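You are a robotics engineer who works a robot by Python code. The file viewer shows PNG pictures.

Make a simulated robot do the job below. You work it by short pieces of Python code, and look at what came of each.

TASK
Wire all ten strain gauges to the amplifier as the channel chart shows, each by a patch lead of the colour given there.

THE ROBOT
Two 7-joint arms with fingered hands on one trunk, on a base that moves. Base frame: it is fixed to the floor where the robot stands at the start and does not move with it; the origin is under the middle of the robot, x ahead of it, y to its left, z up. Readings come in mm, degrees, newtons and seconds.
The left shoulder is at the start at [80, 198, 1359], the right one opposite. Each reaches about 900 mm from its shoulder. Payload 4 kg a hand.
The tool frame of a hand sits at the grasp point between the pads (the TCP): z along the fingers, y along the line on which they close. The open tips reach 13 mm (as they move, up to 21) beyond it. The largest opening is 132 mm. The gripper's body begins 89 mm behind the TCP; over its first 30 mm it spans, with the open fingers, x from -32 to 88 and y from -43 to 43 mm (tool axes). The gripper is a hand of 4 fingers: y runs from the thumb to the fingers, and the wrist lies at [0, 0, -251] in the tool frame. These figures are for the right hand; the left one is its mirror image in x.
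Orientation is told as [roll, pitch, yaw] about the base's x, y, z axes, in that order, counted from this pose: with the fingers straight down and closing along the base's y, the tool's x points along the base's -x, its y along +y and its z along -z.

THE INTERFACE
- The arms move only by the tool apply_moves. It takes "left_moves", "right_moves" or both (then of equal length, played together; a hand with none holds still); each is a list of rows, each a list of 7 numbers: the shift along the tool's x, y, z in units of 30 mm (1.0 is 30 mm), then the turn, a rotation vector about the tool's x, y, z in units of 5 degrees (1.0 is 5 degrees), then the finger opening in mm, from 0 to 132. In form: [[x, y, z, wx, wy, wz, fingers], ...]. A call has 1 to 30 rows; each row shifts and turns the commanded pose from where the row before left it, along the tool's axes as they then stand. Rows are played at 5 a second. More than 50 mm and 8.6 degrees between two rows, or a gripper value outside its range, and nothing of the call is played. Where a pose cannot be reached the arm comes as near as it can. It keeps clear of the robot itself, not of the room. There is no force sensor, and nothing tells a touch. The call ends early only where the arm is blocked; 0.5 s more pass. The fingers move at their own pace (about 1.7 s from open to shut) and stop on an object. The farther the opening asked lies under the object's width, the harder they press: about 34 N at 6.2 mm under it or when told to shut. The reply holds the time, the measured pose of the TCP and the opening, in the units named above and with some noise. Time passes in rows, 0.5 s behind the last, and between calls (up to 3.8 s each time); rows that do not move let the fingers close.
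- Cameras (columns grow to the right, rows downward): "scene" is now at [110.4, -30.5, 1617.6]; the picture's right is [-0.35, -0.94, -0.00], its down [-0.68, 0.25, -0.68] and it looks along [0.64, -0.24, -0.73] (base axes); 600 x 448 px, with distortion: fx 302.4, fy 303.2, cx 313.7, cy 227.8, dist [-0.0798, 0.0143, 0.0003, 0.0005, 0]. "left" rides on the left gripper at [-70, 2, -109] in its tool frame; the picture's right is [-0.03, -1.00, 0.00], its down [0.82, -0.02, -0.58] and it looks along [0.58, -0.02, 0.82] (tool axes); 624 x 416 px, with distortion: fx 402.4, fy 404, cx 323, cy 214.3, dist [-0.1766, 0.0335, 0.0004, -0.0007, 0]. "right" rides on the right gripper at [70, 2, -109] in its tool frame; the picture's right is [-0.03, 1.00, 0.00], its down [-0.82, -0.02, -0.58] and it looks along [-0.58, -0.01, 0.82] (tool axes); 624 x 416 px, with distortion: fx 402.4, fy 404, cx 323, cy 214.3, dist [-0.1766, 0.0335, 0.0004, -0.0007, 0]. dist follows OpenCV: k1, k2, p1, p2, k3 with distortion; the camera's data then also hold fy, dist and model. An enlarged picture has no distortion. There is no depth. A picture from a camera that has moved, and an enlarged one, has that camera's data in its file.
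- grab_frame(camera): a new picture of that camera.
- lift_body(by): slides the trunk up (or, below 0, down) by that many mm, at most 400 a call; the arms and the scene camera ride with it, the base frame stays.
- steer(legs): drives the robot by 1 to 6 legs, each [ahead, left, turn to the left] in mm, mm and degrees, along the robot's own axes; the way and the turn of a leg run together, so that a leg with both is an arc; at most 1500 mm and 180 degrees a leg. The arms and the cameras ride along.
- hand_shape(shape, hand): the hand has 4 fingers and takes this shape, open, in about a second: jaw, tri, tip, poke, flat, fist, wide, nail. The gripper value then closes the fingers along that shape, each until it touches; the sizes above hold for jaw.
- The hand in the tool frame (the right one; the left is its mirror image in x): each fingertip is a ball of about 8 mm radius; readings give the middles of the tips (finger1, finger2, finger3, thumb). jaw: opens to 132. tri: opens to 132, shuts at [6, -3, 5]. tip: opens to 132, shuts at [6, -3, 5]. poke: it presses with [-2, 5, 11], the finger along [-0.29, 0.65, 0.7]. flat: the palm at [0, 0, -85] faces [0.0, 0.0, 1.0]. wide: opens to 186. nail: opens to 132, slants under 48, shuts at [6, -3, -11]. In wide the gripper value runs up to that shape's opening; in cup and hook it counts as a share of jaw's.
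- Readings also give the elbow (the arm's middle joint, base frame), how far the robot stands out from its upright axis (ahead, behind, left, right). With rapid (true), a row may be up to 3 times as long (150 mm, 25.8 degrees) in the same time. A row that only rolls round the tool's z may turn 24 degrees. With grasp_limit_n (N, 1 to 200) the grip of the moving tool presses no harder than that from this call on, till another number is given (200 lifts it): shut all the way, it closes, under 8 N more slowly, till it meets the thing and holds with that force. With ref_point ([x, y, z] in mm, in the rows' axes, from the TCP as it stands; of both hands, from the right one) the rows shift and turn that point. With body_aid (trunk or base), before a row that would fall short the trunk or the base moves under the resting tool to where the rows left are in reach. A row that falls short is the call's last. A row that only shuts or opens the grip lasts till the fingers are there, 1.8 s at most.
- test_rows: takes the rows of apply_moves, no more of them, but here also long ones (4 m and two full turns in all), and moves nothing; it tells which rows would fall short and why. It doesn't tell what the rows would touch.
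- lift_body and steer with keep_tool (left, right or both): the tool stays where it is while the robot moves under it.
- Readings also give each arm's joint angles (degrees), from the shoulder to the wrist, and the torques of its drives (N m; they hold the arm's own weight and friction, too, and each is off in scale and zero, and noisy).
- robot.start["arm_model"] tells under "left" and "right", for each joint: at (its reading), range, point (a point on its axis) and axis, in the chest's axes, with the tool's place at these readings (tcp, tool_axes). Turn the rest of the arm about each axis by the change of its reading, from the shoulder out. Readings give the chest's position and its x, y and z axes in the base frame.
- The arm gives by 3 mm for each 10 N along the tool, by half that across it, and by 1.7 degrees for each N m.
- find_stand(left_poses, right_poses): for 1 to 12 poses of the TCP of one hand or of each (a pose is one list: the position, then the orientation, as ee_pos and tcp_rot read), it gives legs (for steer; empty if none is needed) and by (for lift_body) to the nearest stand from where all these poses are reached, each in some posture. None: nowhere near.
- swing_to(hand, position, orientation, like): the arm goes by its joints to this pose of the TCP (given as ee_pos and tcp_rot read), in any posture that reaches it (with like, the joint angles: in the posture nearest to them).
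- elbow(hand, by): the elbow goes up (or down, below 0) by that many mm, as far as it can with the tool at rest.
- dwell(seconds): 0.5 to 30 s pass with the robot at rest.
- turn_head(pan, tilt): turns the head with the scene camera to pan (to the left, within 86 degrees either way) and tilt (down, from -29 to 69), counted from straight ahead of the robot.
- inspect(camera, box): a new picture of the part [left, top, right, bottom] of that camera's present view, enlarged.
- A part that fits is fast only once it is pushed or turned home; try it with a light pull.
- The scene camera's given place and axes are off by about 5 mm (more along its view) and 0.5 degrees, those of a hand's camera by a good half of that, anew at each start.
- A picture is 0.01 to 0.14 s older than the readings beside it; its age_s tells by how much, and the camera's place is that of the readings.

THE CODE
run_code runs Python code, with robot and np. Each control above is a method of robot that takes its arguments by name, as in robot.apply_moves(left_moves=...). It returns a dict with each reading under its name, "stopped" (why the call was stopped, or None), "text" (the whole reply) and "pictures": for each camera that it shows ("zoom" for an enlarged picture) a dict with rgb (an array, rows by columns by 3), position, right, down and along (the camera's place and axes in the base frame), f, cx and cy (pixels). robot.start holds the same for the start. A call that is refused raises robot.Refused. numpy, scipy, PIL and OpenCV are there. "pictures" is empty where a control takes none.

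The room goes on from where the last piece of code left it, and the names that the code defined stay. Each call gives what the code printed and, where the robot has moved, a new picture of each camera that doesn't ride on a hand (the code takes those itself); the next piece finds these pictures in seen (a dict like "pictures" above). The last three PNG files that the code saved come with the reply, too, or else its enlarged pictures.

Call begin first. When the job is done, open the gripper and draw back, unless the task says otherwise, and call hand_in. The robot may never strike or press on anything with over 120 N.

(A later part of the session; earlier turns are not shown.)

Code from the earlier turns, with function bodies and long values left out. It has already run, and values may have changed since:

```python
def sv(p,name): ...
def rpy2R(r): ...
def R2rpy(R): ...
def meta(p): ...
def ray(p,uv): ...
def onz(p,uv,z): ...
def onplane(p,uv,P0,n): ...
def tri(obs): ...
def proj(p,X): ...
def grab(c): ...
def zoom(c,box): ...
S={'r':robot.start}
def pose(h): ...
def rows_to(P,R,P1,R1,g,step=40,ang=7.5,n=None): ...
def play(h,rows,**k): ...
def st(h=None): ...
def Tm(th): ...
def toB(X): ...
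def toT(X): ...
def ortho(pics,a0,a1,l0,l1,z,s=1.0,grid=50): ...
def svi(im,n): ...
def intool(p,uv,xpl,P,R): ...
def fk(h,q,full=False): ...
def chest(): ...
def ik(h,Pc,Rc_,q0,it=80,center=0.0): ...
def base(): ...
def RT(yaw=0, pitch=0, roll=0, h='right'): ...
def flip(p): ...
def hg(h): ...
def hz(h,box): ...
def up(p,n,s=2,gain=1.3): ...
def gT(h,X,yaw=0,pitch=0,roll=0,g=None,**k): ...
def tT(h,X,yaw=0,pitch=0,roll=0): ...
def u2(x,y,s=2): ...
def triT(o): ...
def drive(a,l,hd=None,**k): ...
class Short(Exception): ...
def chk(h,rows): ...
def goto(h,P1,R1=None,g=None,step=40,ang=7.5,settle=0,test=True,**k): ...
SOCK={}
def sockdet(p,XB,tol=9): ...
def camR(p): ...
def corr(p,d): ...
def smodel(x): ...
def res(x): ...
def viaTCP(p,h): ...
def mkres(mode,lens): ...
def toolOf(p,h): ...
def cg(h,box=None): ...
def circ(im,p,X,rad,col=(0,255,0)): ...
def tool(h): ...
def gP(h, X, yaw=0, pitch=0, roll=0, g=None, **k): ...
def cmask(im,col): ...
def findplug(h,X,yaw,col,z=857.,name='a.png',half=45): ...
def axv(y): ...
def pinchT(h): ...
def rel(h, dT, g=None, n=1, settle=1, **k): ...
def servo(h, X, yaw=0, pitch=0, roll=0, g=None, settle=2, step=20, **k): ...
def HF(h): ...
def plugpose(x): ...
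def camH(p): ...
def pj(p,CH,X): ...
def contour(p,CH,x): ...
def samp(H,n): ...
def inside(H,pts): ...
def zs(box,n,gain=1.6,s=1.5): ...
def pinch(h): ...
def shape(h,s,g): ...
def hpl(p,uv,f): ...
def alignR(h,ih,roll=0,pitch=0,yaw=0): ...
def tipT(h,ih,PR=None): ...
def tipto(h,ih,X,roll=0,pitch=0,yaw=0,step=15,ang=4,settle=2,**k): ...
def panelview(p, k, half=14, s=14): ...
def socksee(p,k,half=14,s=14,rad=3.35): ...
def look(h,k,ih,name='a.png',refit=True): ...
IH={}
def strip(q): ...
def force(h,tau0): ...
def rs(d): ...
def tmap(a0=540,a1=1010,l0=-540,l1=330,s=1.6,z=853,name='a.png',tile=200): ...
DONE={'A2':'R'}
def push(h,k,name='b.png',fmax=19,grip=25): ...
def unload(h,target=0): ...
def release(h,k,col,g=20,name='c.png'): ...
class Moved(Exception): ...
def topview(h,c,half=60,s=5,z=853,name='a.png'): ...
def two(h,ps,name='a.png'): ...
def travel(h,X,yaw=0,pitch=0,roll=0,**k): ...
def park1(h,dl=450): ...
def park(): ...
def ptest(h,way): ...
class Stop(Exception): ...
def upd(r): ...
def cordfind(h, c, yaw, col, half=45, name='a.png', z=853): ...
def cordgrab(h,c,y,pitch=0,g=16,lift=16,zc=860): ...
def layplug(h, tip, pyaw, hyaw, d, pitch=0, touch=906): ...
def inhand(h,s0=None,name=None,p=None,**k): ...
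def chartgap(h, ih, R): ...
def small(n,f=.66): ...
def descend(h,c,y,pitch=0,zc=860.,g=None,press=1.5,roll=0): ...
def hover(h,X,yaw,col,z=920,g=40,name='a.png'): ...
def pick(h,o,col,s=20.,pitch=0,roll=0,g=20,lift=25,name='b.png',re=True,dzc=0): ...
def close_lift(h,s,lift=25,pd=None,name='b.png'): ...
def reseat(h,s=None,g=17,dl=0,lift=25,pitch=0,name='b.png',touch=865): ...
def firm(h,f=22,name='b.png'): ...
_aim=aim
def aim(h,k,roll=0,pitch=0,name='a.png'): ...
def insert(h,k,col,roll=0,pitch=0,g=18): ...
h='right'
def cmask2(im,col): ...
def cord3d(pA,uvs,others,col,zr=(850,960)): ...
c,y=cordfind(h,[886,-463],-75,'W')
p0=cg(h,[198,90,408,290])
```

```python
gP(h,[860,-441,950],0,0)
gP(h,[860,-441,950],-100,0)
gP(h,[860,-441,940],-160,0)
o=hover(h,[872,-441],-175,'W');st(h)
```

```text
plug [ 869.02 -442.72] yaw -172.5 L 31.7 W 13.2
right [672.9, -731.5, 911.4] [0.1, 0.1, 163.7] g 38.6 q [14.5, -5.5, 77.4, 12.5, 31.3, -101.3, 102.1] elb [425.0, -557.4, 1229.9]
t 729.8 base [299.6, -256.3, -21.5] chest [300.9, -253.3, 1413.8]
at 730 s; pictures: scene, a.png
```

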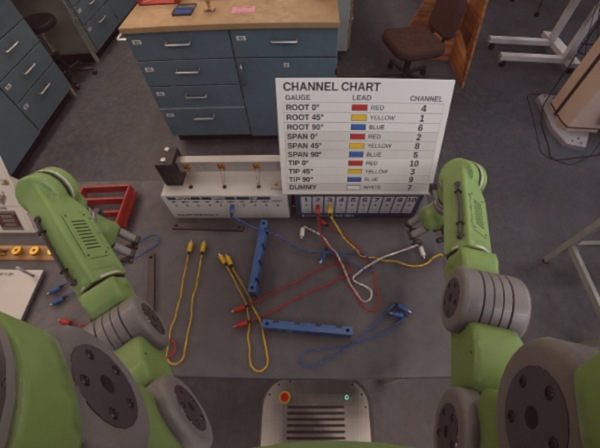

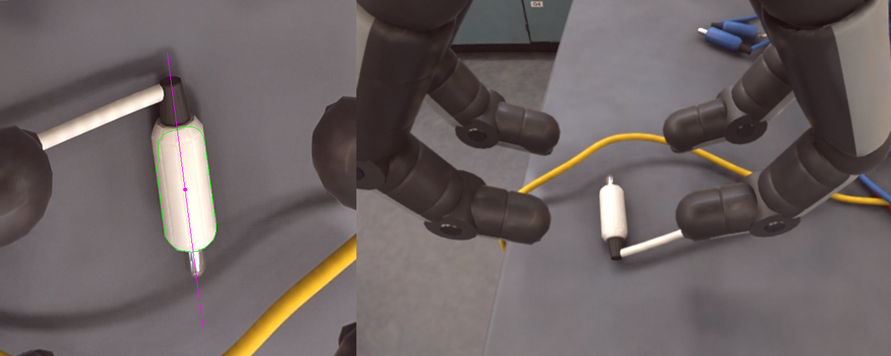

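```python
upd(robot.lift_body(by=-40,keep_tool='right'))
ih=pick(h,o,'W',s=20,pitch=2,roll=-10,dzc=1.2)
```

```text
plug [ 870.35 -442.88] yaw -172.3 L 31.9 W 13.6
down [ 876.85 -444.03  863.78] aim [ 876.48 -443.19] F [ 0.95 -0.96 -1.87]
right s 17.7 dy -0.2 dz -5.6 yaw -2.0 pitch 12.6 tip [28.01 -1.14  0.47] score 44
738.2 [ 10.2 -10.6  11.5  -9.6 -12.1  -9.6 -11.  -10.5]
at 738 s; pictures: scene, b.png
```

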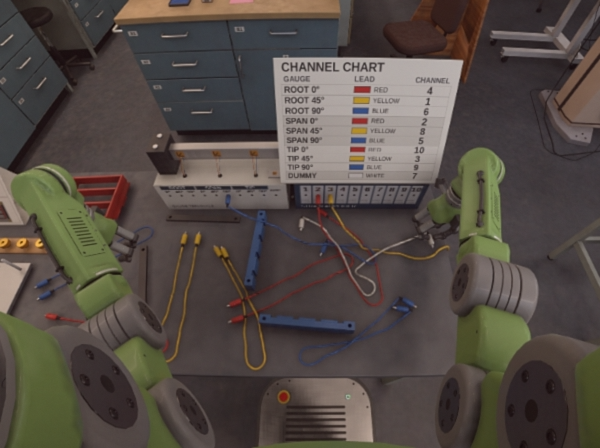

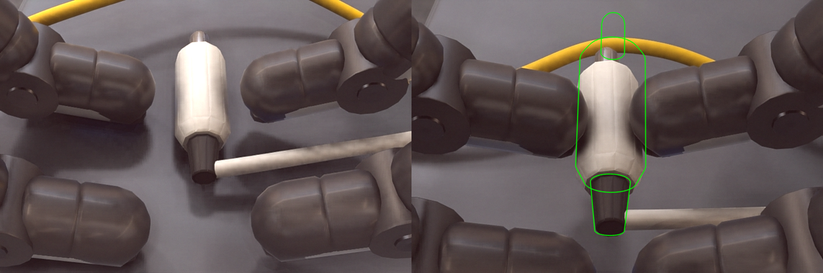

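```python
def refit(h,s=None,name='b.png'):
    j=inhand(h,s,dz0=-6);IH[h]=j|{'s0':j['x'][0],'dz0':-6}
    if name:svi(j['v'],name);small(name)
rel(h,[0,0,40],n=3,settle=0);rel(h,[0,0,0],g=0,settle=2,grasp_limit_n=10)
gP(h,[875,-420,950],-110,0,step=15)
gP(h,[900,-370,950],-40,0,step=15)
gP(h,[935,-310,940],0,0,step=15,settle=1)
refit(h)
```

```text
right s 19.6 dy 0.1 dz -9.6 yaw -0.0 pitch -2.9 tip [ 28.87   0.13 -11.09] score 61
at 747 s; pictures: scene, b.png
```

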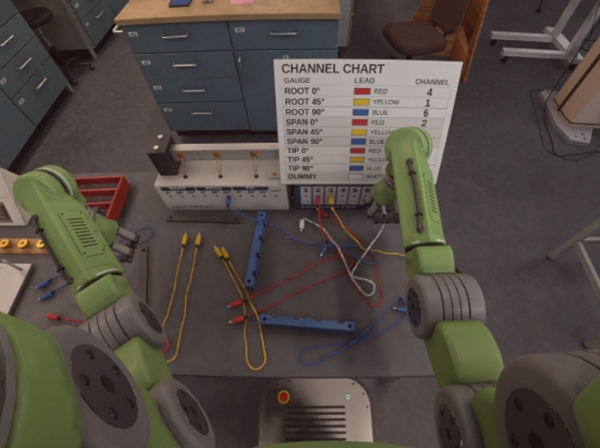

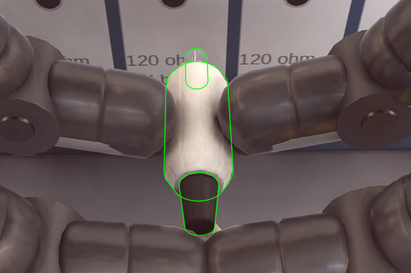

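```python
def seat(h,X,yaw=0,pitch=2):
    gP(h,[X[0],X[1],880],yaw,pitch,step=15)
    rel(h,[0,0,0],settle=0,grasp_limit_n=4)
    servo(h,[X[0],X[1],864],yaw,pitch,step=8,settle=1);tau0=np.array(S['r'][h+'_joint torques'])
    for i in range(5):
        rel(h,[0,0,-2],settle=1);F=force(h,tau0)
        if F[2]<-7:break
    print(pinchT(h)[0],F)
    rel(h,[0,0,30],n=4,settle=1,grasp_limit_n=10);refit(h)
seat(h,[925,-315])
```

```text
[ 926.85 -314.3   859.17] [ 3.99 -0.21 -9.43]
right s 20.0 dy 0.2 dz -6.6 yaw -0.1 pitch -0.1 tip [29.78  0.17 -6.64] score 67
at 755 s; pictures: scene, b.png
```

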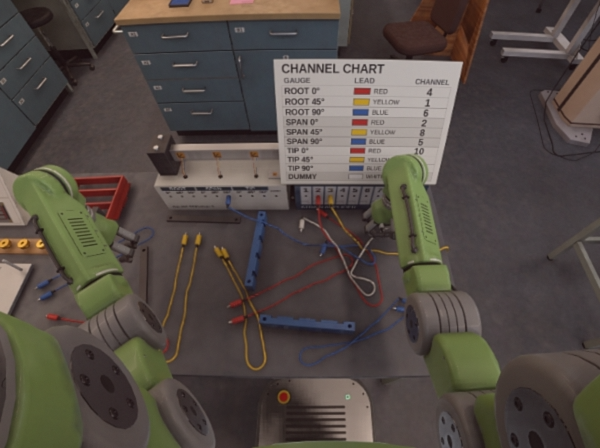

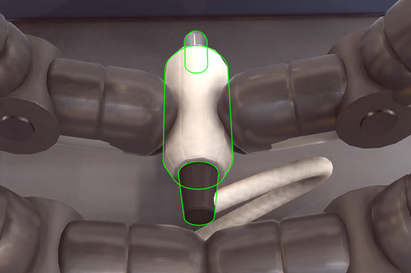

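```python
gP(h,[935,-305,930],0,0,step=15)
if insert(h,'A7','W'):
    park1(h,480);M=tmap(a0=620,l1=200,s=1.5,name='a.png')
```

```text
plug pitch 0
right s 19.9 dy 0.2 dz -6.5 yaw -0.1 pitch 0.2 tip [29.7   0.15 -6.37] score 64
right s 19.9 dy 0.2 dz -6.6 yaw 0.1 pitch 0.3 tip [29.71  0.3  -6.4 ] score 64
A7 seen-nom [ 1.98 -2.23] q 0.97 r 3.35 socket-tip [18.03  1.05 -2.32] axis yaw/pitch [0.16 0.03]
right s 19.9 dy 0.2 dz -6.6 yaw 0.1 pitch 0.3 tip [29.76  0.27 -6.44] score 67
A7 seen-nom [1.23 0.13] q 0.98 r 3.33 socket-tip [ 2.54 -1.18  2.17] axis yaw/pitch [ 0.57 -0.14]
  depth [-0.19  0.85 -1.58] F [ 0.83 -0.21 -0.69] slip 0.0 pitch 0.5
  depth [ 2.26  1.05 -1.44] F [ 0.75 -0.23 -0.01] slip 0.4 pitch -0.9
  depth [ 4.06  1.13 -0.61] F [ 4.95 -0.52 -0.37] slip 0.7 pitch -2.0
  depth [ 5.58  0.92 -1.45] F [ 7.66 -0.93 -1.16] slip -0.0 pitch -0.0
  depth [ 4.63  1.08 -1.28] F [11.49 -1.41 -1.66] slip 0.7 pitch -1.0
  depth [ 9.44  0.24 -2.05] F [ 9.75 -1.22  0.52] slip -0.0 pitch 1.5
  depth [11.2   0.49 -1.93] F [11.6  -0.85 -1.15] slip 0.2 pitch 0.8
  depth [ 9.74  1.55 -2.53] F [18.11 -1.58 -2.62] slip 0.8 pitch 1.6
  depth [11.03  0.96 -0.22] F [21.94 -0.47 -2.98] slip 1.4 pitch 1.7
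pull [-4.57  2.08  3.01] moved -0.1
inserted
at 774 s; pictures: scene, b.png, c.png, a.png
```

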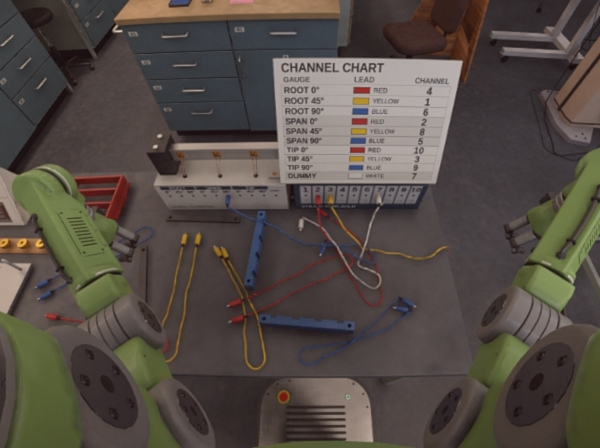

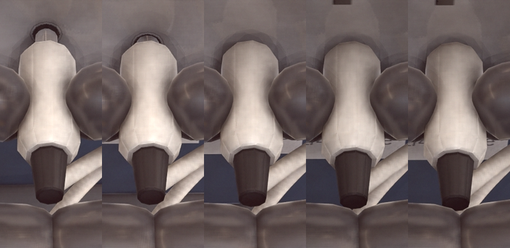

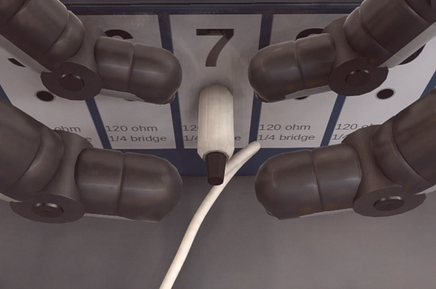

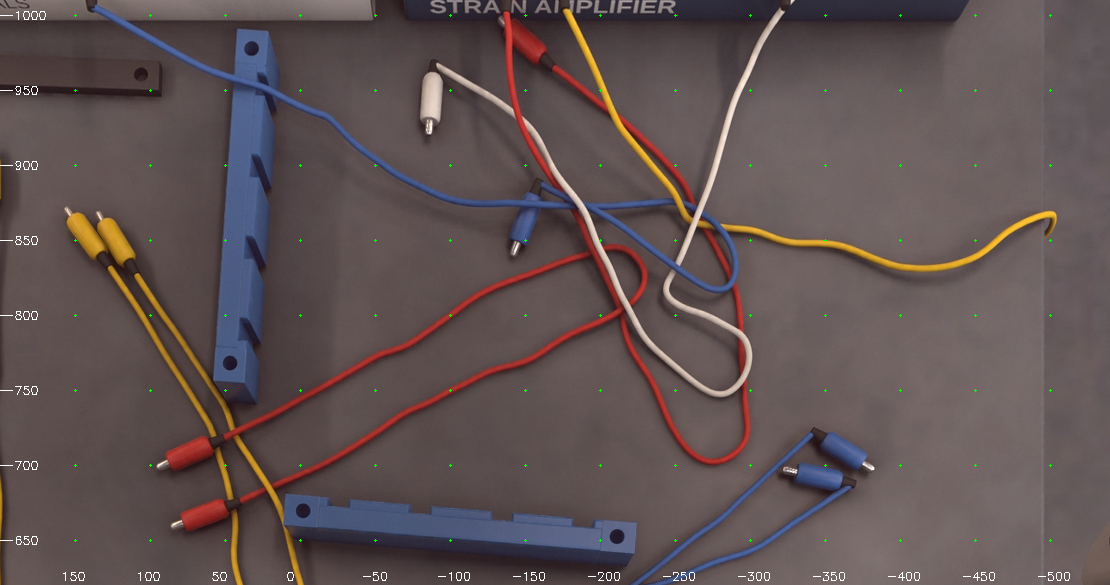

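```python
h='left'
travel(h,[880,-60,990],0,0,g=40)
o=hover(h,[944,-87],-2,'W',z=945)
c,y=o[0],o[1]
servo(h,[c[0]-3,c[1]+3,900],y,0,-12,g=22)
descend(h,c+[0,1.3],y,0,zc=862.5,press=1,roll=-12,g=22)
p0=cg(h,[198,90,408,290])
rel(h,[0,0,0],g=6,settle=4,grasp_limit_n=5);rel(h,[0,0,24],n=3)
two(h,[p0,cg(h,[198,90,408,290])],'b.png');small('b.png')
```

```text
plug [943.95 -87.05] yaw -5.2 L 32.2 W 13.6
down [946.3  -85.9  861.36] aim [943.95 -85.75] F [-0.59 -0.67 -1.8 ]
at 785 s; pictures: scene, a.png, b.png
```

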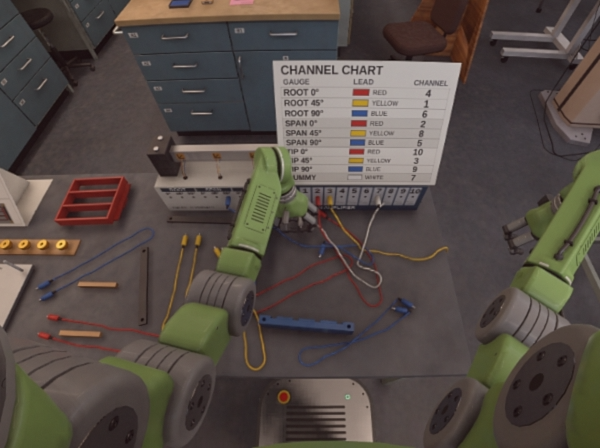

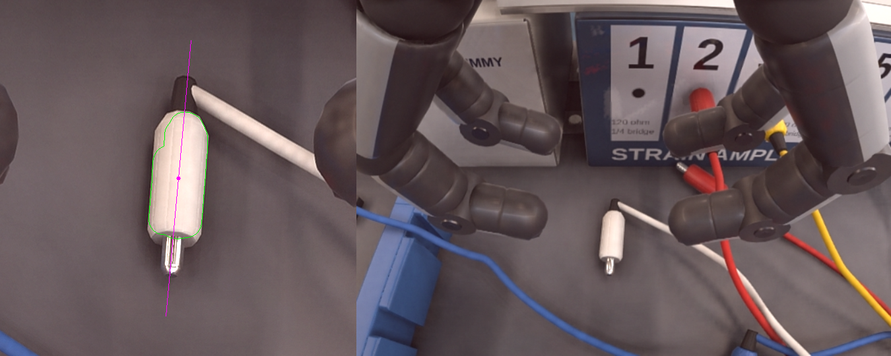

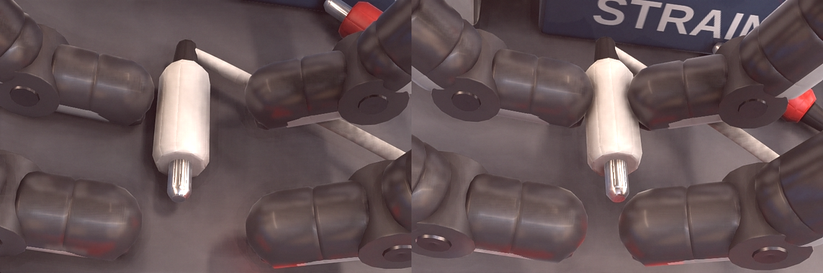

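```python
rel(h,[0,0,0],g=0,settle=1,grasp_limit_n=8)
gP(h,[925,-70,945],-5,0,0,step=15)
gP(h,[860,-55,945],-70,0,0,step=15)
gP(h,[835,-52,930],-140,0,0,step=15)
gP(h,[835,-50,910],-180,0,0,step=15)
servo(h,[835,-50,863],-180,0,0,step=12,settle=1)
rel(h,[0,0,0],g=20,settle=3,grasp_limit_n=5);p0=cg(h)
rel(h,[0,0,70],n=3,g=40,settle=0)
gP(h,[835,-50,935],-90,0);gP(h,[835,-50,930],-10,0)
o=hover(h,[835,-50],0,'W')
```

```text
plug [838.23 -52.47] yaw -3.3 L 31.8 W 13.3
at 804 s; pictures: scene, a.png
```

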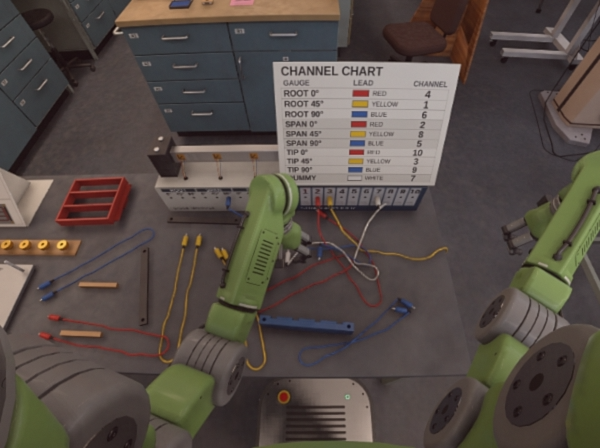

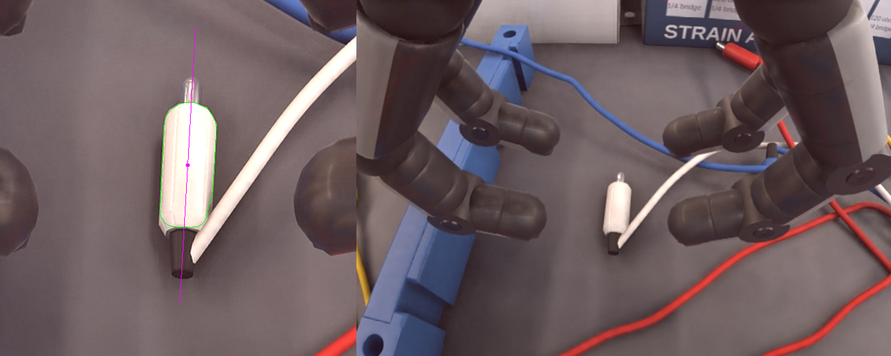

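```python
def sweeppick(h,o,s=18,side=1,roll=12,pitch=0,sw=16):
    # side=+1: come from the left, the right finger pushes things aside
    y=o[1];ro=-side*roll;c=o[0]-(s+2-o[2]/2)*axv(y)-6.5*np.sin(np.radians(ro))*axv(y+90);c0=c+side*sw*axv(y+90)
    zc=849.5+12.5*np.sin(np.radians(roll))+10.5*np.cos(np.radians(roll))
    servo(h,[*c0,900],y,pitch,ro,g=19)
    servo(h,[*c0,873],y,pitch,ro,step=10,settle=1)
    servo(h,[*c,872],y,pitch,ro,step=7,settle=1);p0=cg(h,[198,90,408,290])
    servo(h,[*c,zc-1.5],y,pitch,ro,step=5,settle=1);print(pinchT(h)[0])
    two(h,[p0,cg(h,[198,90,408,290])],'a.png');small('a.png')
sweeppick(h,o,s=15,sw=12)
```

```text
[837.3  -50.68 861.89]
at 808 s; pictures: scene, a.png
```

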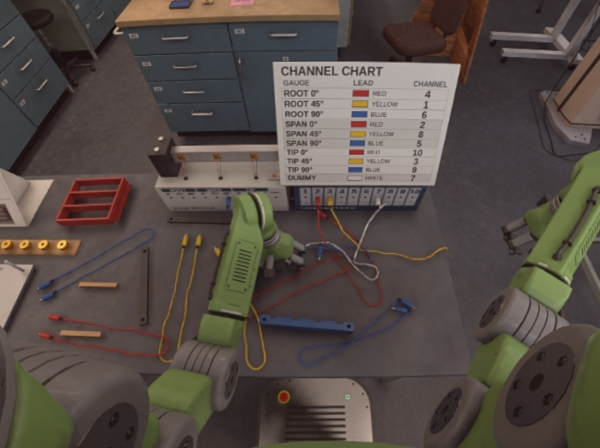

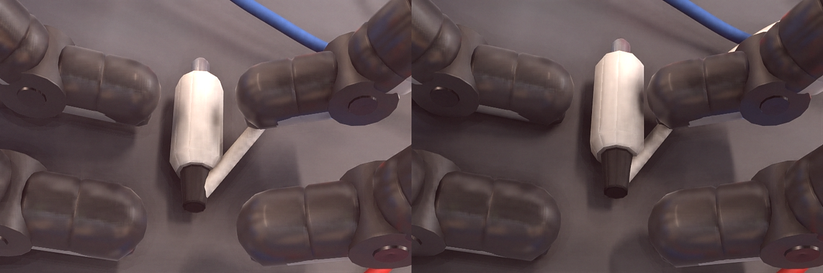

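```python
close_lift(h,15)
rel(h,[0,0,45],n=3,settle=0);rel(h,[0,0,0],g=0,settle=2,grasp_limit_n=10)
gP(h,[890,-35,950],0,0,step=15)
gP(h,[940,-20,940],0,0,step=15,settle=1)
refit(h,name='a.png')
```

```text
left s 15.8 dy -0.6 dz -7.7 yaw -3.1 pitch 0.1 tip [25.5  -1.92 -7.65] score 60
811.5 [  9.5 -10.5  12.3 -10.3 -11.8 -10.3 -10.5 -10.8]
left s 16.2 dy 0.0 dz -8.3 yaw -0.8 pitch 4.1 tip [26.48 -0.35 -6.46] score 59
at 817 s; pictures: scene, b.png, a.png
```

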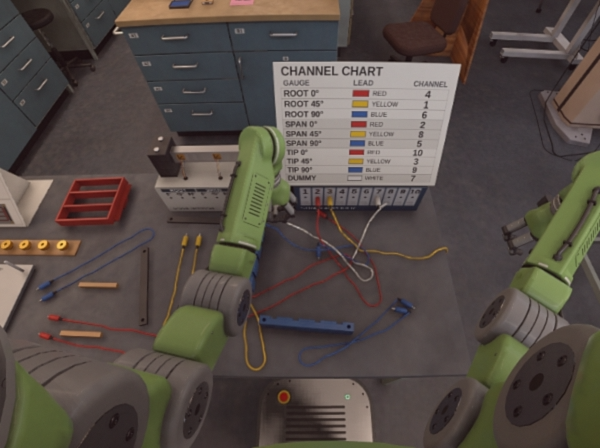

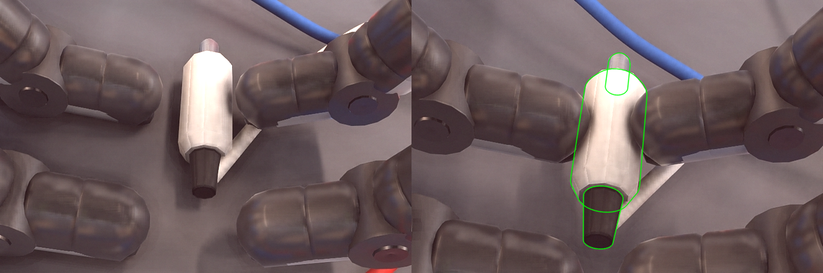

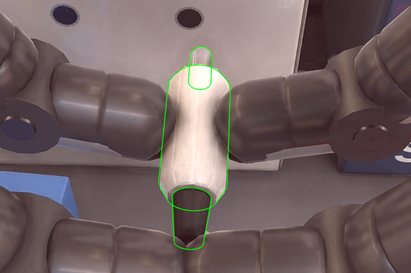

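```python
firm(h,18,name=None)
assert IH[h]['x'][2]>-9
insert(h,'G10','W',roll=-4,pitch=2)
```

```text
left s 16.0 dy -0.1 dz -8.0 yaw -0.9 pitch 3.9 tip [26.31 -0.5  -6.22] score 56
left s 16.2 dy -0.2 dz -8.4 yaw -1.0 pitch 4.1 tip [26.48 -0.61 -6.51] score 57
left s 16.1 dy -0.1 dz -8.3 yaw -0.8 pitch 4.0 tip [26.42 -0.5  -6.51] score 54
G10 seen-nom [ 0.06 -0.21] q 0.99 r 3.33 socket-tip [13.37  0.42 -0.81] axis yaw/pitch [-0.02  2.16]
left s 16.0 dy -0.1 dz -8.2 yaw -0.7 pitch 4.0 tip [26.3  -0.44 -6.4 ] score 53
G10 seen-nom [ 0.31 -2.31] q 1.00 r 3.35 socket-tip [ 5.96 -1.3  -0.68] axis yaw/pitch [0.1  2.02]
  depth [-2.36  1.18 -1.74] F [-0.    0.14 -0.07] slip -0.3 pitch 4.1
  depth [ 0.36  1.11 -0.99] F [ 0.2   0.21 -0.85] slip -1.1 pitch 2.6
  depth [ 2.04  1.   -2.15] F [ 1.98 -0.01 -1.42] slip -0.3 pitch 4.6
  depth [ 3.09  0.52 -0.54] F [ 3.99  0.16 -0.35] slip 0.2 pitch 4.7
  depth [ 5.55 -0.46 -0.19] F [ 7.1  -0.17  0.2 ] slip 0.3 pitch 4.4
  depth [5.6  0.27 0.12] F [ 9.71 -0.39 -0.83] slip 0.2 pitch 4.4
  depth [ 5.79  0.47 -0.14] F [12.47 -1.13 -1.94] slip 0.7 pitch 6.0
  depth [ 9.93  1.65 -0.32] F [11.7   0.28 -0.59] slip 0.7 pitch 5.3
  depth [10.15  1.6  -0.66] F [17.16 -1.08 -2.85] slip 0.8 pitch 4.4
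  depth [12.28  0.04  1.47] F [20.64 -0.21 -4.75] slip 1.2 pitch 11.0
pull [-3.04  1.36  1.17] moved -0.3
inserted
at 833 s; pictures: scene, a.png, b.png, c.png
```

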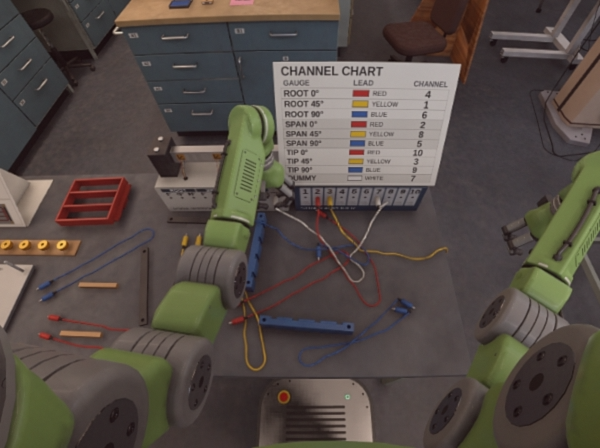

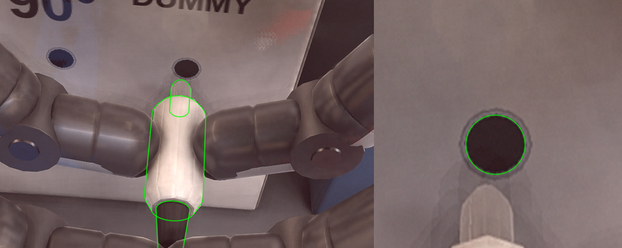

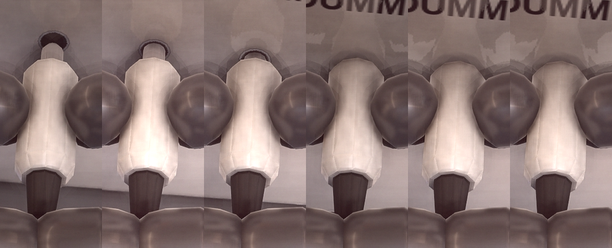

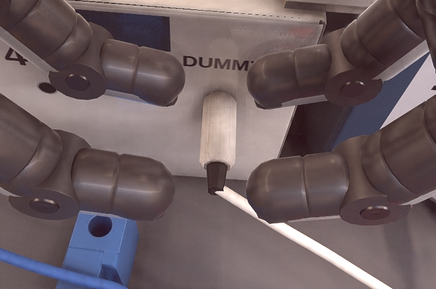

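```python
park1(h,480);M=tmap(a0=620,l1=200,s=1.5)
```

```text
at 836 s; pictures: scene, a.png
```

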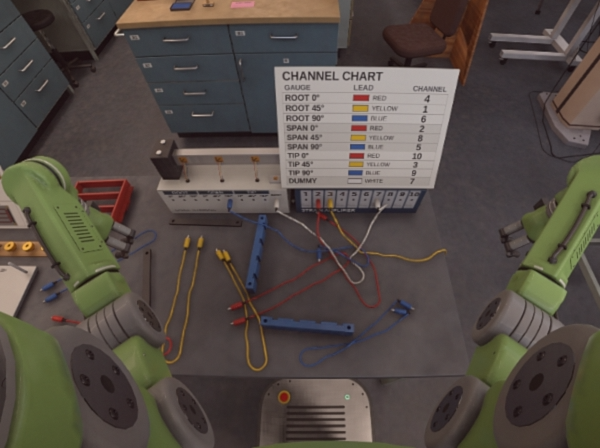

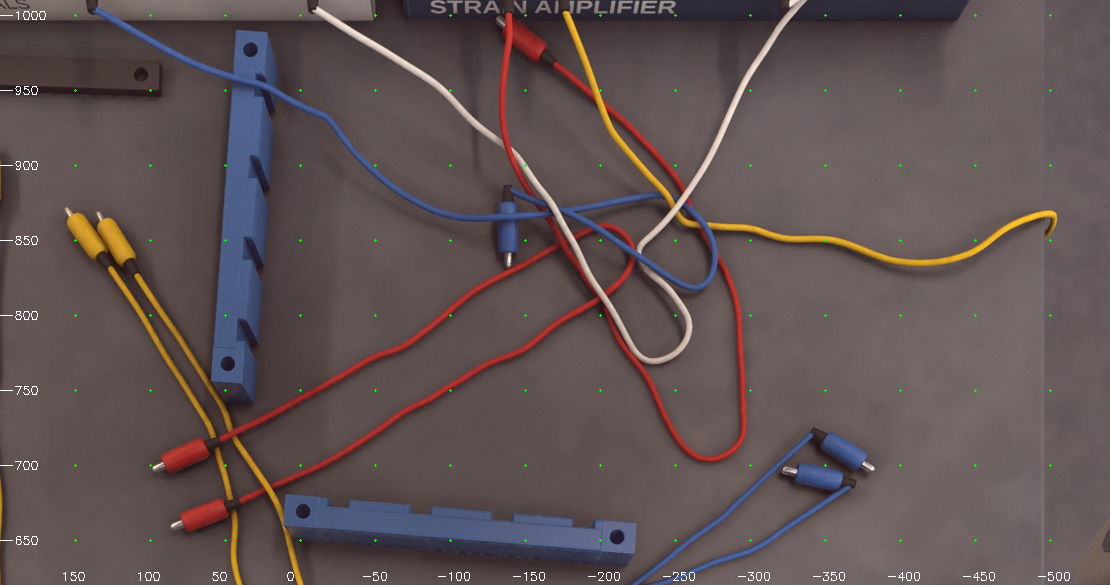

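```python
travel(h,[830,-120,990],0,0,g=44)
gP(h,[858,-138,935],0,0,settle=2)
p=topview(h,[858,-138],50,5,z=857);small('a.png')
```

```text
at 841 s; pictures: scene, a.png
```

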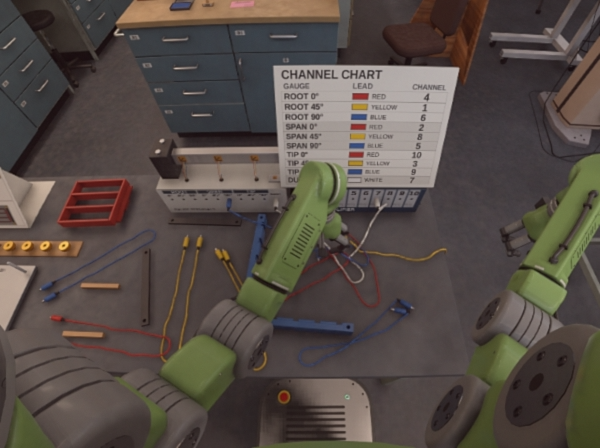

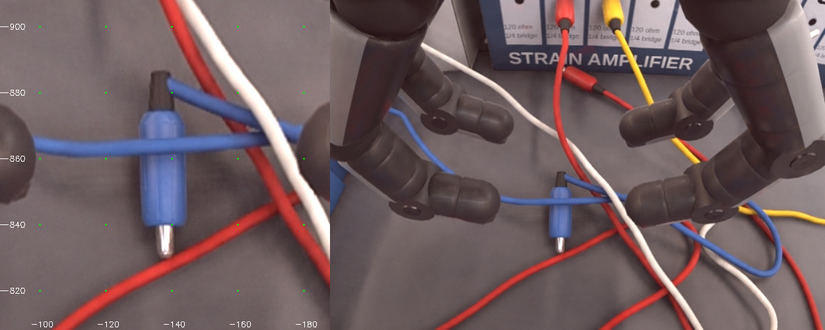

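```python
c=np.array([847.,-137.5+2])
servo(h,[846,-134,895],0,-6,-18,g=20)
descend(h,c,0,-6,zc=863,press=1.5,roll=-18,g=20)
p0=cg(h,[198,90,408,290])
rel(h,[0,0,0],g=6,settle=4,grasp_limit_n=5);rel(h,[-6,0,8],n=2);p1=cg(h,[198,90,408,290])
two(h,[p0,p1],'b.png');small('b.png');print(S['r'][h+'_fingertips'])
```

```text
down [ 846.48 -135.4   863.95] aim [ 847.  -135.5] F [-1.65 -1.85 -5.74]
[[-18.1, 11.3, -11.0], [18.6, 11.7, -10.2], [18.3, -11.9, -9.9], [-18.7, -10.3, -10.8]]
at 848 s; pictures: scene, b.png
```

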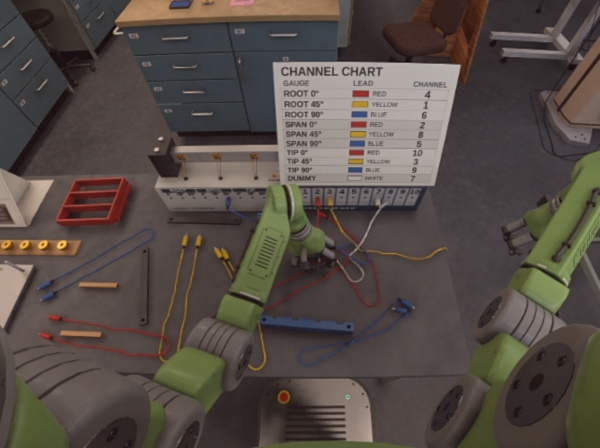

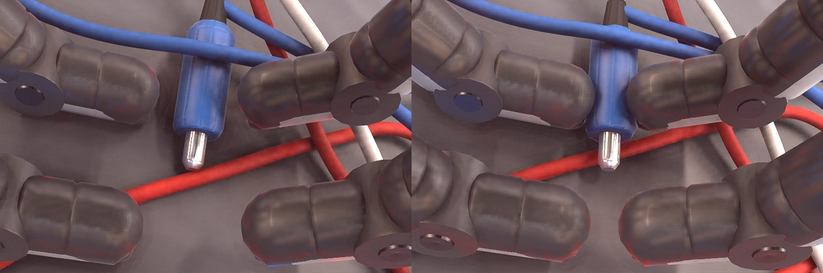

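```python
rel(h,[0,0,0],g=0,settle=1,grasp_limit_n=8)
gP(h,[800,-145,885],0,-6,-10,step=12)
gP(h,[735,-170,885],0,-4,0,step=12)
servo(h,[740,-170,864],0,-4,0,step=10,settle=1)
rel(h,[0,0,0],g=20,settle=3,grasp_limit_n=5);p0=cg(h)
rel(h,[0,0,80],n=3,g=40,settle=0)
gP(h,[760,-170,945],-90,0);gP(h,[750,-170,940],-170,0)
o=hover(h,[747,-170],-180,'B');up(p0,'b.png',.8)
```

```text
plug [ 751.37 -166.36] yaw 178.0 L 31.9 W 13.2
at 862 s; pictures: scene, a.png, b.png
```

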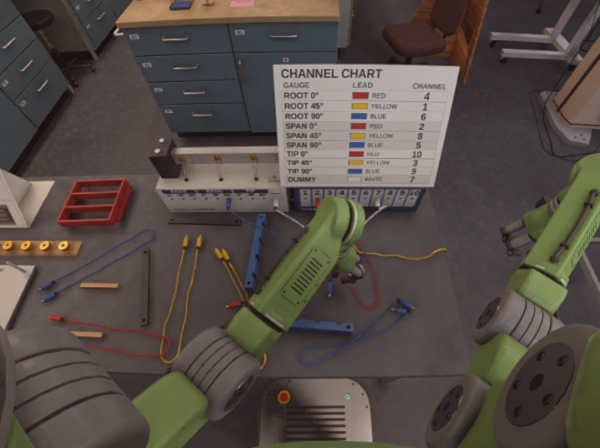

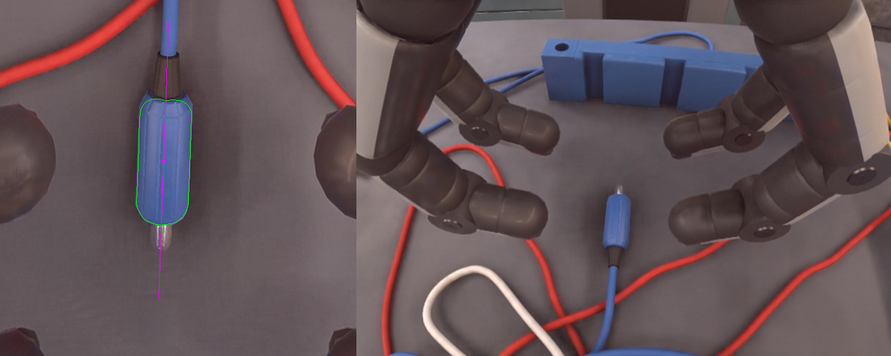

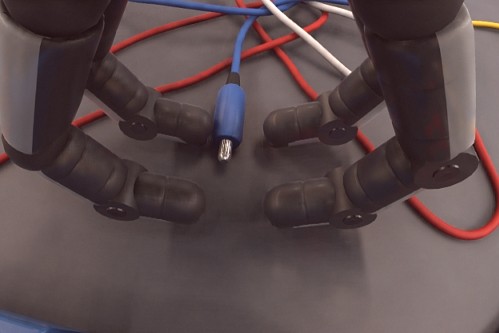

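```python
ih=pick(h,o,'B',s=20,pitch=-4,lift=16)
rel(h,[0,0,0],g=0,settle=1,grasp_limit_n=5)
seat(h,[728,-168],178,3)
gP(h,[760,-200,950],-150,0,step=15)
gP(h,[830,-240,965],-80,0,step=15)
gP(h,[900,-240,965],-10,0,step=15)
gP(h,[935,-237,945],0,0,step=15,settle=1)
refit(h,name='a.png')
```

```text
plug [ 752.61 -166.43] yaw 178.0 L 31.6 W 12.9
down [ 760.04 -167.77  858.01] aim [ 758.79 -166.65] F [-0.41  0.66  0.57]
left s 19.4 dy -0.3 dz -5.0 yaw 0.3 pitch 6.8 tip [29.62 -0.11 -1.46] score 44
868.8 [ 10.5 -10.4  13.8 -10.3 -13.1  -9.7 -11.4 -10.6]
[ 728.02 -167.74  859.36] [  0.8   -1.82 -10.14]
left s 19.6 dy -0.4 dz -4.6 yaw 0.3 pitch 8.0 tip [29.8  -0.22 -0.41] score 54
left s 19.0 dy -0.5 dz -5.3 yaw -0.4 pitch 10.2 tip [29.28 -0.64 -0.07] score 56
at 884 s; pictures: scene, b.png, a.png
```

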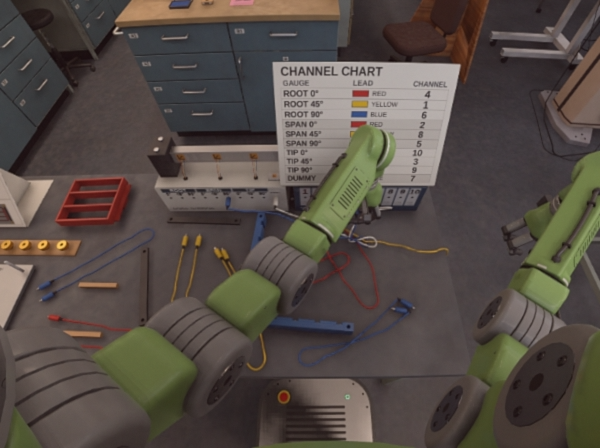

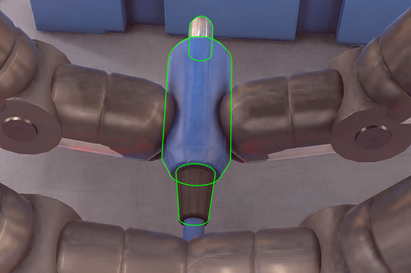

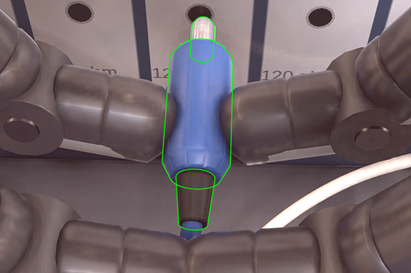

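```python
for pt in(2,4,5,6,7,8):print(pt,chartgap(h,IH[h],alignR(h,IH[h],0,pt)))
rel(h,[0,0,0],g=7,settle=3);refit(h,name='a.png')
up(cg(h),'b.png',1)
```

```text
2 -6.467157481886602
4 -3.051159098332846
5 -1.3555427902360861
6 0.33112842341301985
7 2.00834053089568
8 3.6755824022822026
left s 18.9 dy -0.1 dz -5.0 yaw -2.1 pitch 12.2 tip [29.1  -1.16  1.19] score 56
at 887 s; pictures: scene, a.png, b.png
```

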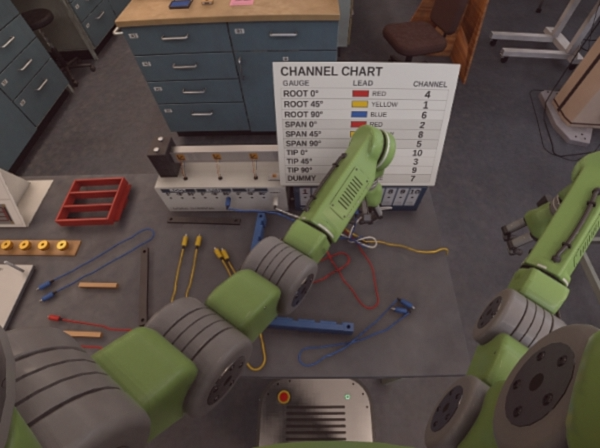

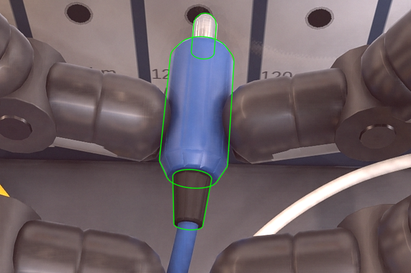

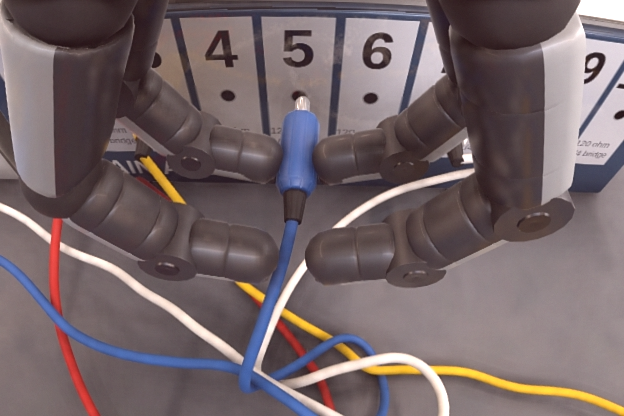

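```python
def push(h,k,name='b.png',fmax=19,grip=25,want=0.):
    ih=IH[h];q=ih;ims=[];tau0=np.array(rel(h,[0,0,0],settle=0,grasp_limit_n=grip)[h+'_joint torques']);ok=False;dz=0;up_=0;log=[]
    ax=toT(q['p']['tool'][1]@HF(h)@q['ax']);need=29*(ax[2]-np.sin(np.radians(want)))
    if need<1.5:need=0
    for i in range(18):
        r=rel(h,[2.5 if dz==0 else 1.5,0,dz],settle=1);F=force(h,tau0)
        q=inhand(h,None,x0=q['x'],dz0=ih['dz0'],quiet=True);d=tipT(h,q,q['p']['tool'])-SOCK[k];slip=ih['x'][0]-q['x'][0]
        log.append('%.0f/%.0f/%.0f'%(d[0],F[0],q['x'][4]));ims.append(strip(q)[:,30:200])
        dz=min(1.6,need-up_) if (d[0]>2.5 and F[0]>2 and need-up_>.2) else 0;up_+=dz
        if F[0]>fmax and d[0]>7.5: ok=True;break
        if F[0]>fmax+5 or (F[0]>11 and d[0]<2.2) or slip>5:break
    print('depth/force/pitch',' '.join(log),'end',d,F,'slip %.1f'%slip)
    ims=ims[1::2]+ims[-1:]
    if name:svi(np.hstack(ims),name)
    S['tau0']=tau0;S['q']=q;return ok
def aim(h,k,roll=0,pitch=0,name='a.png'):
    if k[0]=='A':
        while chartgap(h,IH[h],alignR(h,IH[h],roll,pitch))<3.5:pitch+=.5
        print('plug pitch',pitch);assert pitch<=12
    e=_aim(h,k,roll,pitch,name)
    if name:small(name,.6)
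    return e
firm(h,20,name=None)
insert(h,'A5','B')
```

```text
left s 19.0 dy 0.3 dz -4.2 yaw -1.2 pitch 9.8 tip [29.1  -0.32  0.8 ] score 55
plug pitch 8.0
left s 19.1 dy 0.3 dz -4.7 yaw -1.3 pitch 10.0 tip [29.26 -0.43  0.4 ] score 54
left s 19.2 dy 0.3 dz -5.4 yaw -1.6 pitch 10.2 tip [29.5  -0.55 -0.21] score 50
A5 seen-nom [ 0.87 -2.05] q 0.98 r 3.36 socket-tip [13.88  1.32 -1.24] axis yaw/pitch [-0.41  8.39]
left s 19.3 dy 0.3 dz -5.7 yaw -1.5 pitch 10.3 tip [29.66 -0.48 -0.43] score 51
A5 seen-nom [-1.02 -0.43] q 0.99 r 3.33 socket-tip [ 2.07 -0.48  1.03] axis yaw/pitch [-0.21  8.48]
depth/force/pitch -1/-0/8 3/0/8 2/3/7 4/5/8 6/6/7 5/10/6 6/11/5 11/9/4 10/13/3 10/17/3 11/23/3 end [10.63  0.49 -1.45] [22.78 -1.49 -1.76] slip 0.8
pull [-5.08 -0.24  3.66] moved -0.2
inserted
at 909 s; pictures: scene, a.png, b.png, c.png
```

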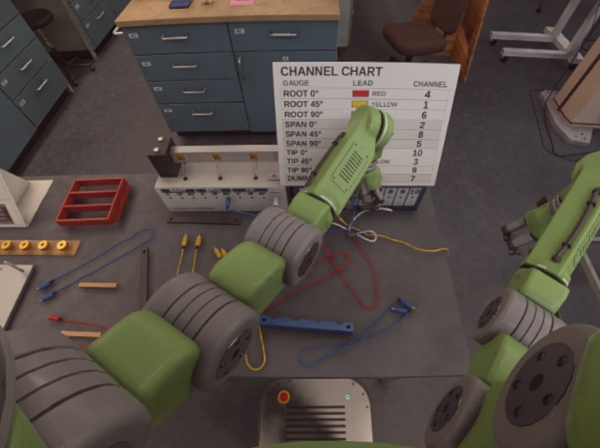

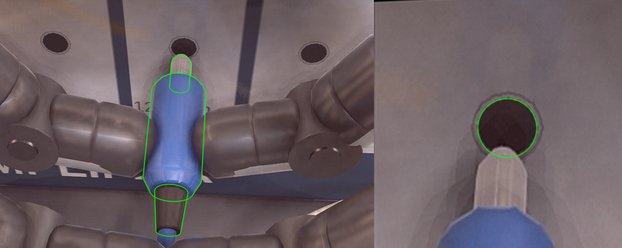

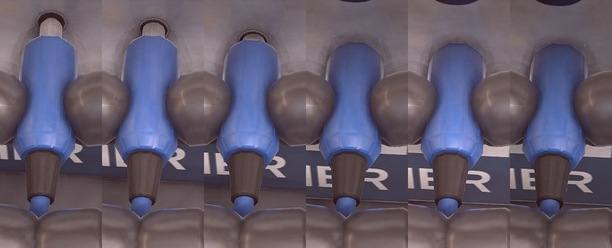

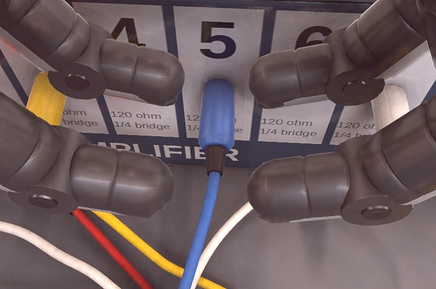

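```python
park1(h,480);M=tmap(a0=620,l1=200,s=1.5)
```

```text
at 914 s; pictures: scene, a.png
```

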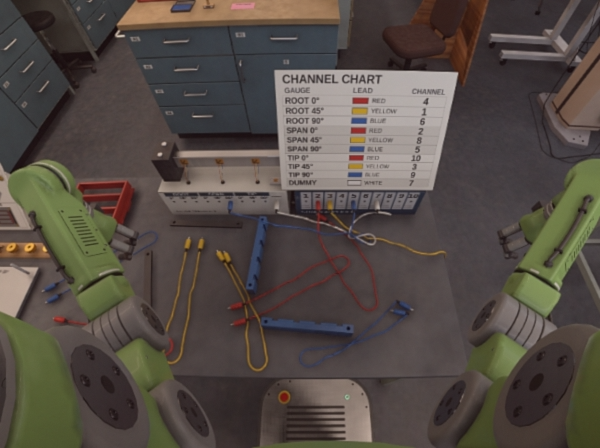

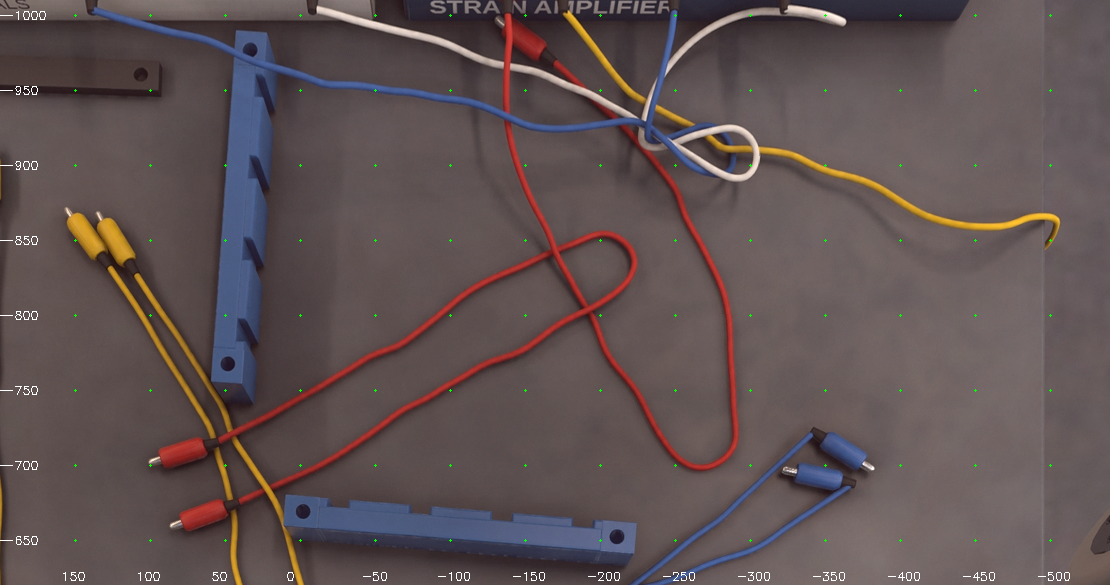

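```python
print(DONE); print(SOCK)
tmap(520,1010,-560,400,1.4)
```

```text
{'A2': 'R', 'A3': 'Y', 'G6': 'B', 'A7': 'W', 'G10': 'W', 'A5': 'B'}
{'G1': array([997. , 288.3, 919.6]), 'A1': array([ 996.3, -101.2,  920. ]), 'G2': array([997. , 254.3, 919.6]), 'A2': array([ 996.3, -135.2,  920. ]), 'G3': array([997. , 220.3, 919.6]), 'A3': array([ 996.3, -169.2,  920. ]), 'G4': array([997. , 186.3, 919.6]), 'A4': array([ 996.3, -203.2,  920. ]), 'G5': array([997. , 152.3, 919.6]), 'A5': array([ 996.3, -237.2,  920. ]), 'G6': array([997. , 118.3, 919.6]), 'A6': array([ 996.3, -271.2,  920. ]), 'G7': array([997. ,  84.3, 919.6]), 'A7': array([ 996.3, -305.2,  920. ]), 'G8': array([997. ,  50.3, 919.6]), 'A8': array([ 996.3, -339.2,  920. ]), 'G9': array([997. ,  16.3, 919.6]), 'A9': array([ 996.3, -373.2,  920. ]), 'G10': array([997. , -17.7, 919.6]), 'A10': array([ 996.3, -407.2,  920. ])}
at 914 s; pictures: a.png
```

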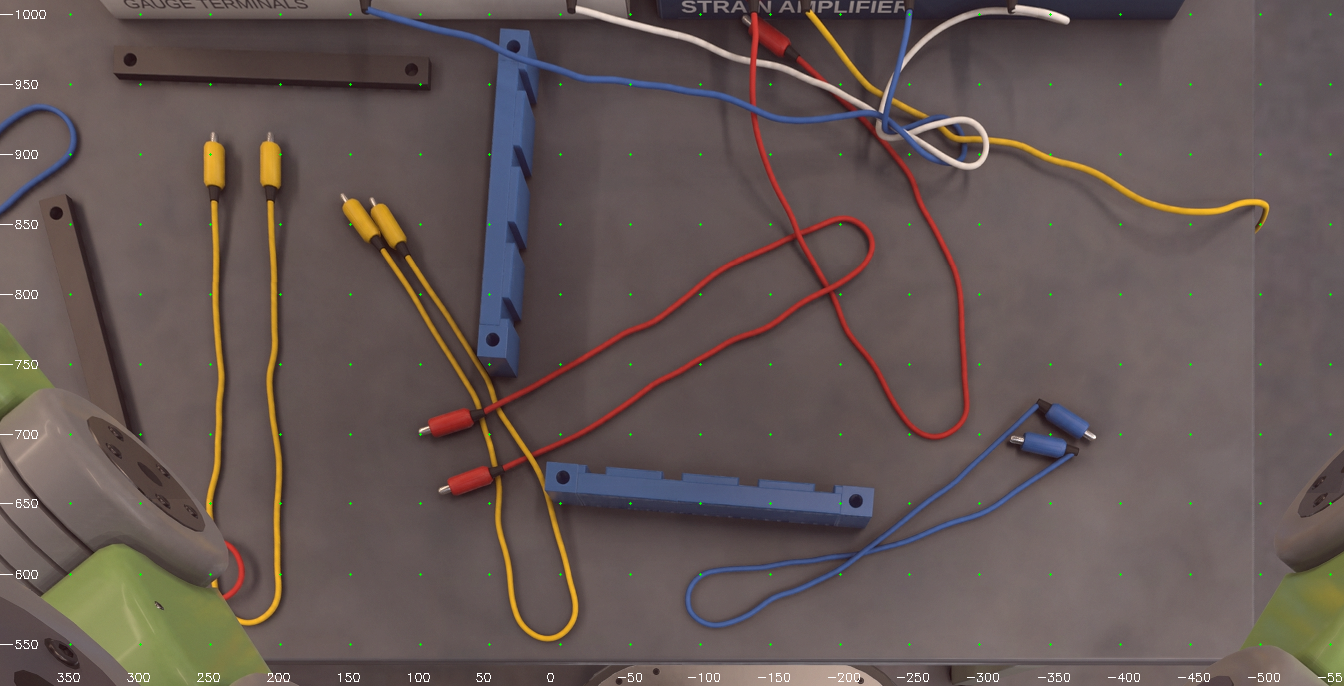

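```python
p=grab('scene');print(proj(p,toB([[1000,-100,920],[1000,-420,920],[800,-100,850],[800,-420,850]])))
zs([270,60,430,170],'b.png',s=2);st()
```

```text
[[304.17 203.91]
 [412.19 204.14]
 [303.65 276.9 ]
 [417.29 276.51]]
left [866.3, 37.0, 993.3] [-0.1, 0.3, 159.1] g 18.1 q [39.1, -6.5, 65.2, 52.0, 123.9, 143.0, -5.1] elb [579.5, -55.5, 1171.6]
right [520.8, -859.0, 994.2] [0.2, 0.2, -21.4] g 17.8 q [39.8, -2.4, 58.7, 56.1, 59.7, -147.5, -70.0] elb [377.7, -600.2, 1164.2]
t 913.9 base [299.5, -257.5, -21.1] chest [301.1, -253.6, 1395.3]
at 914 s; pictures: b.png
```

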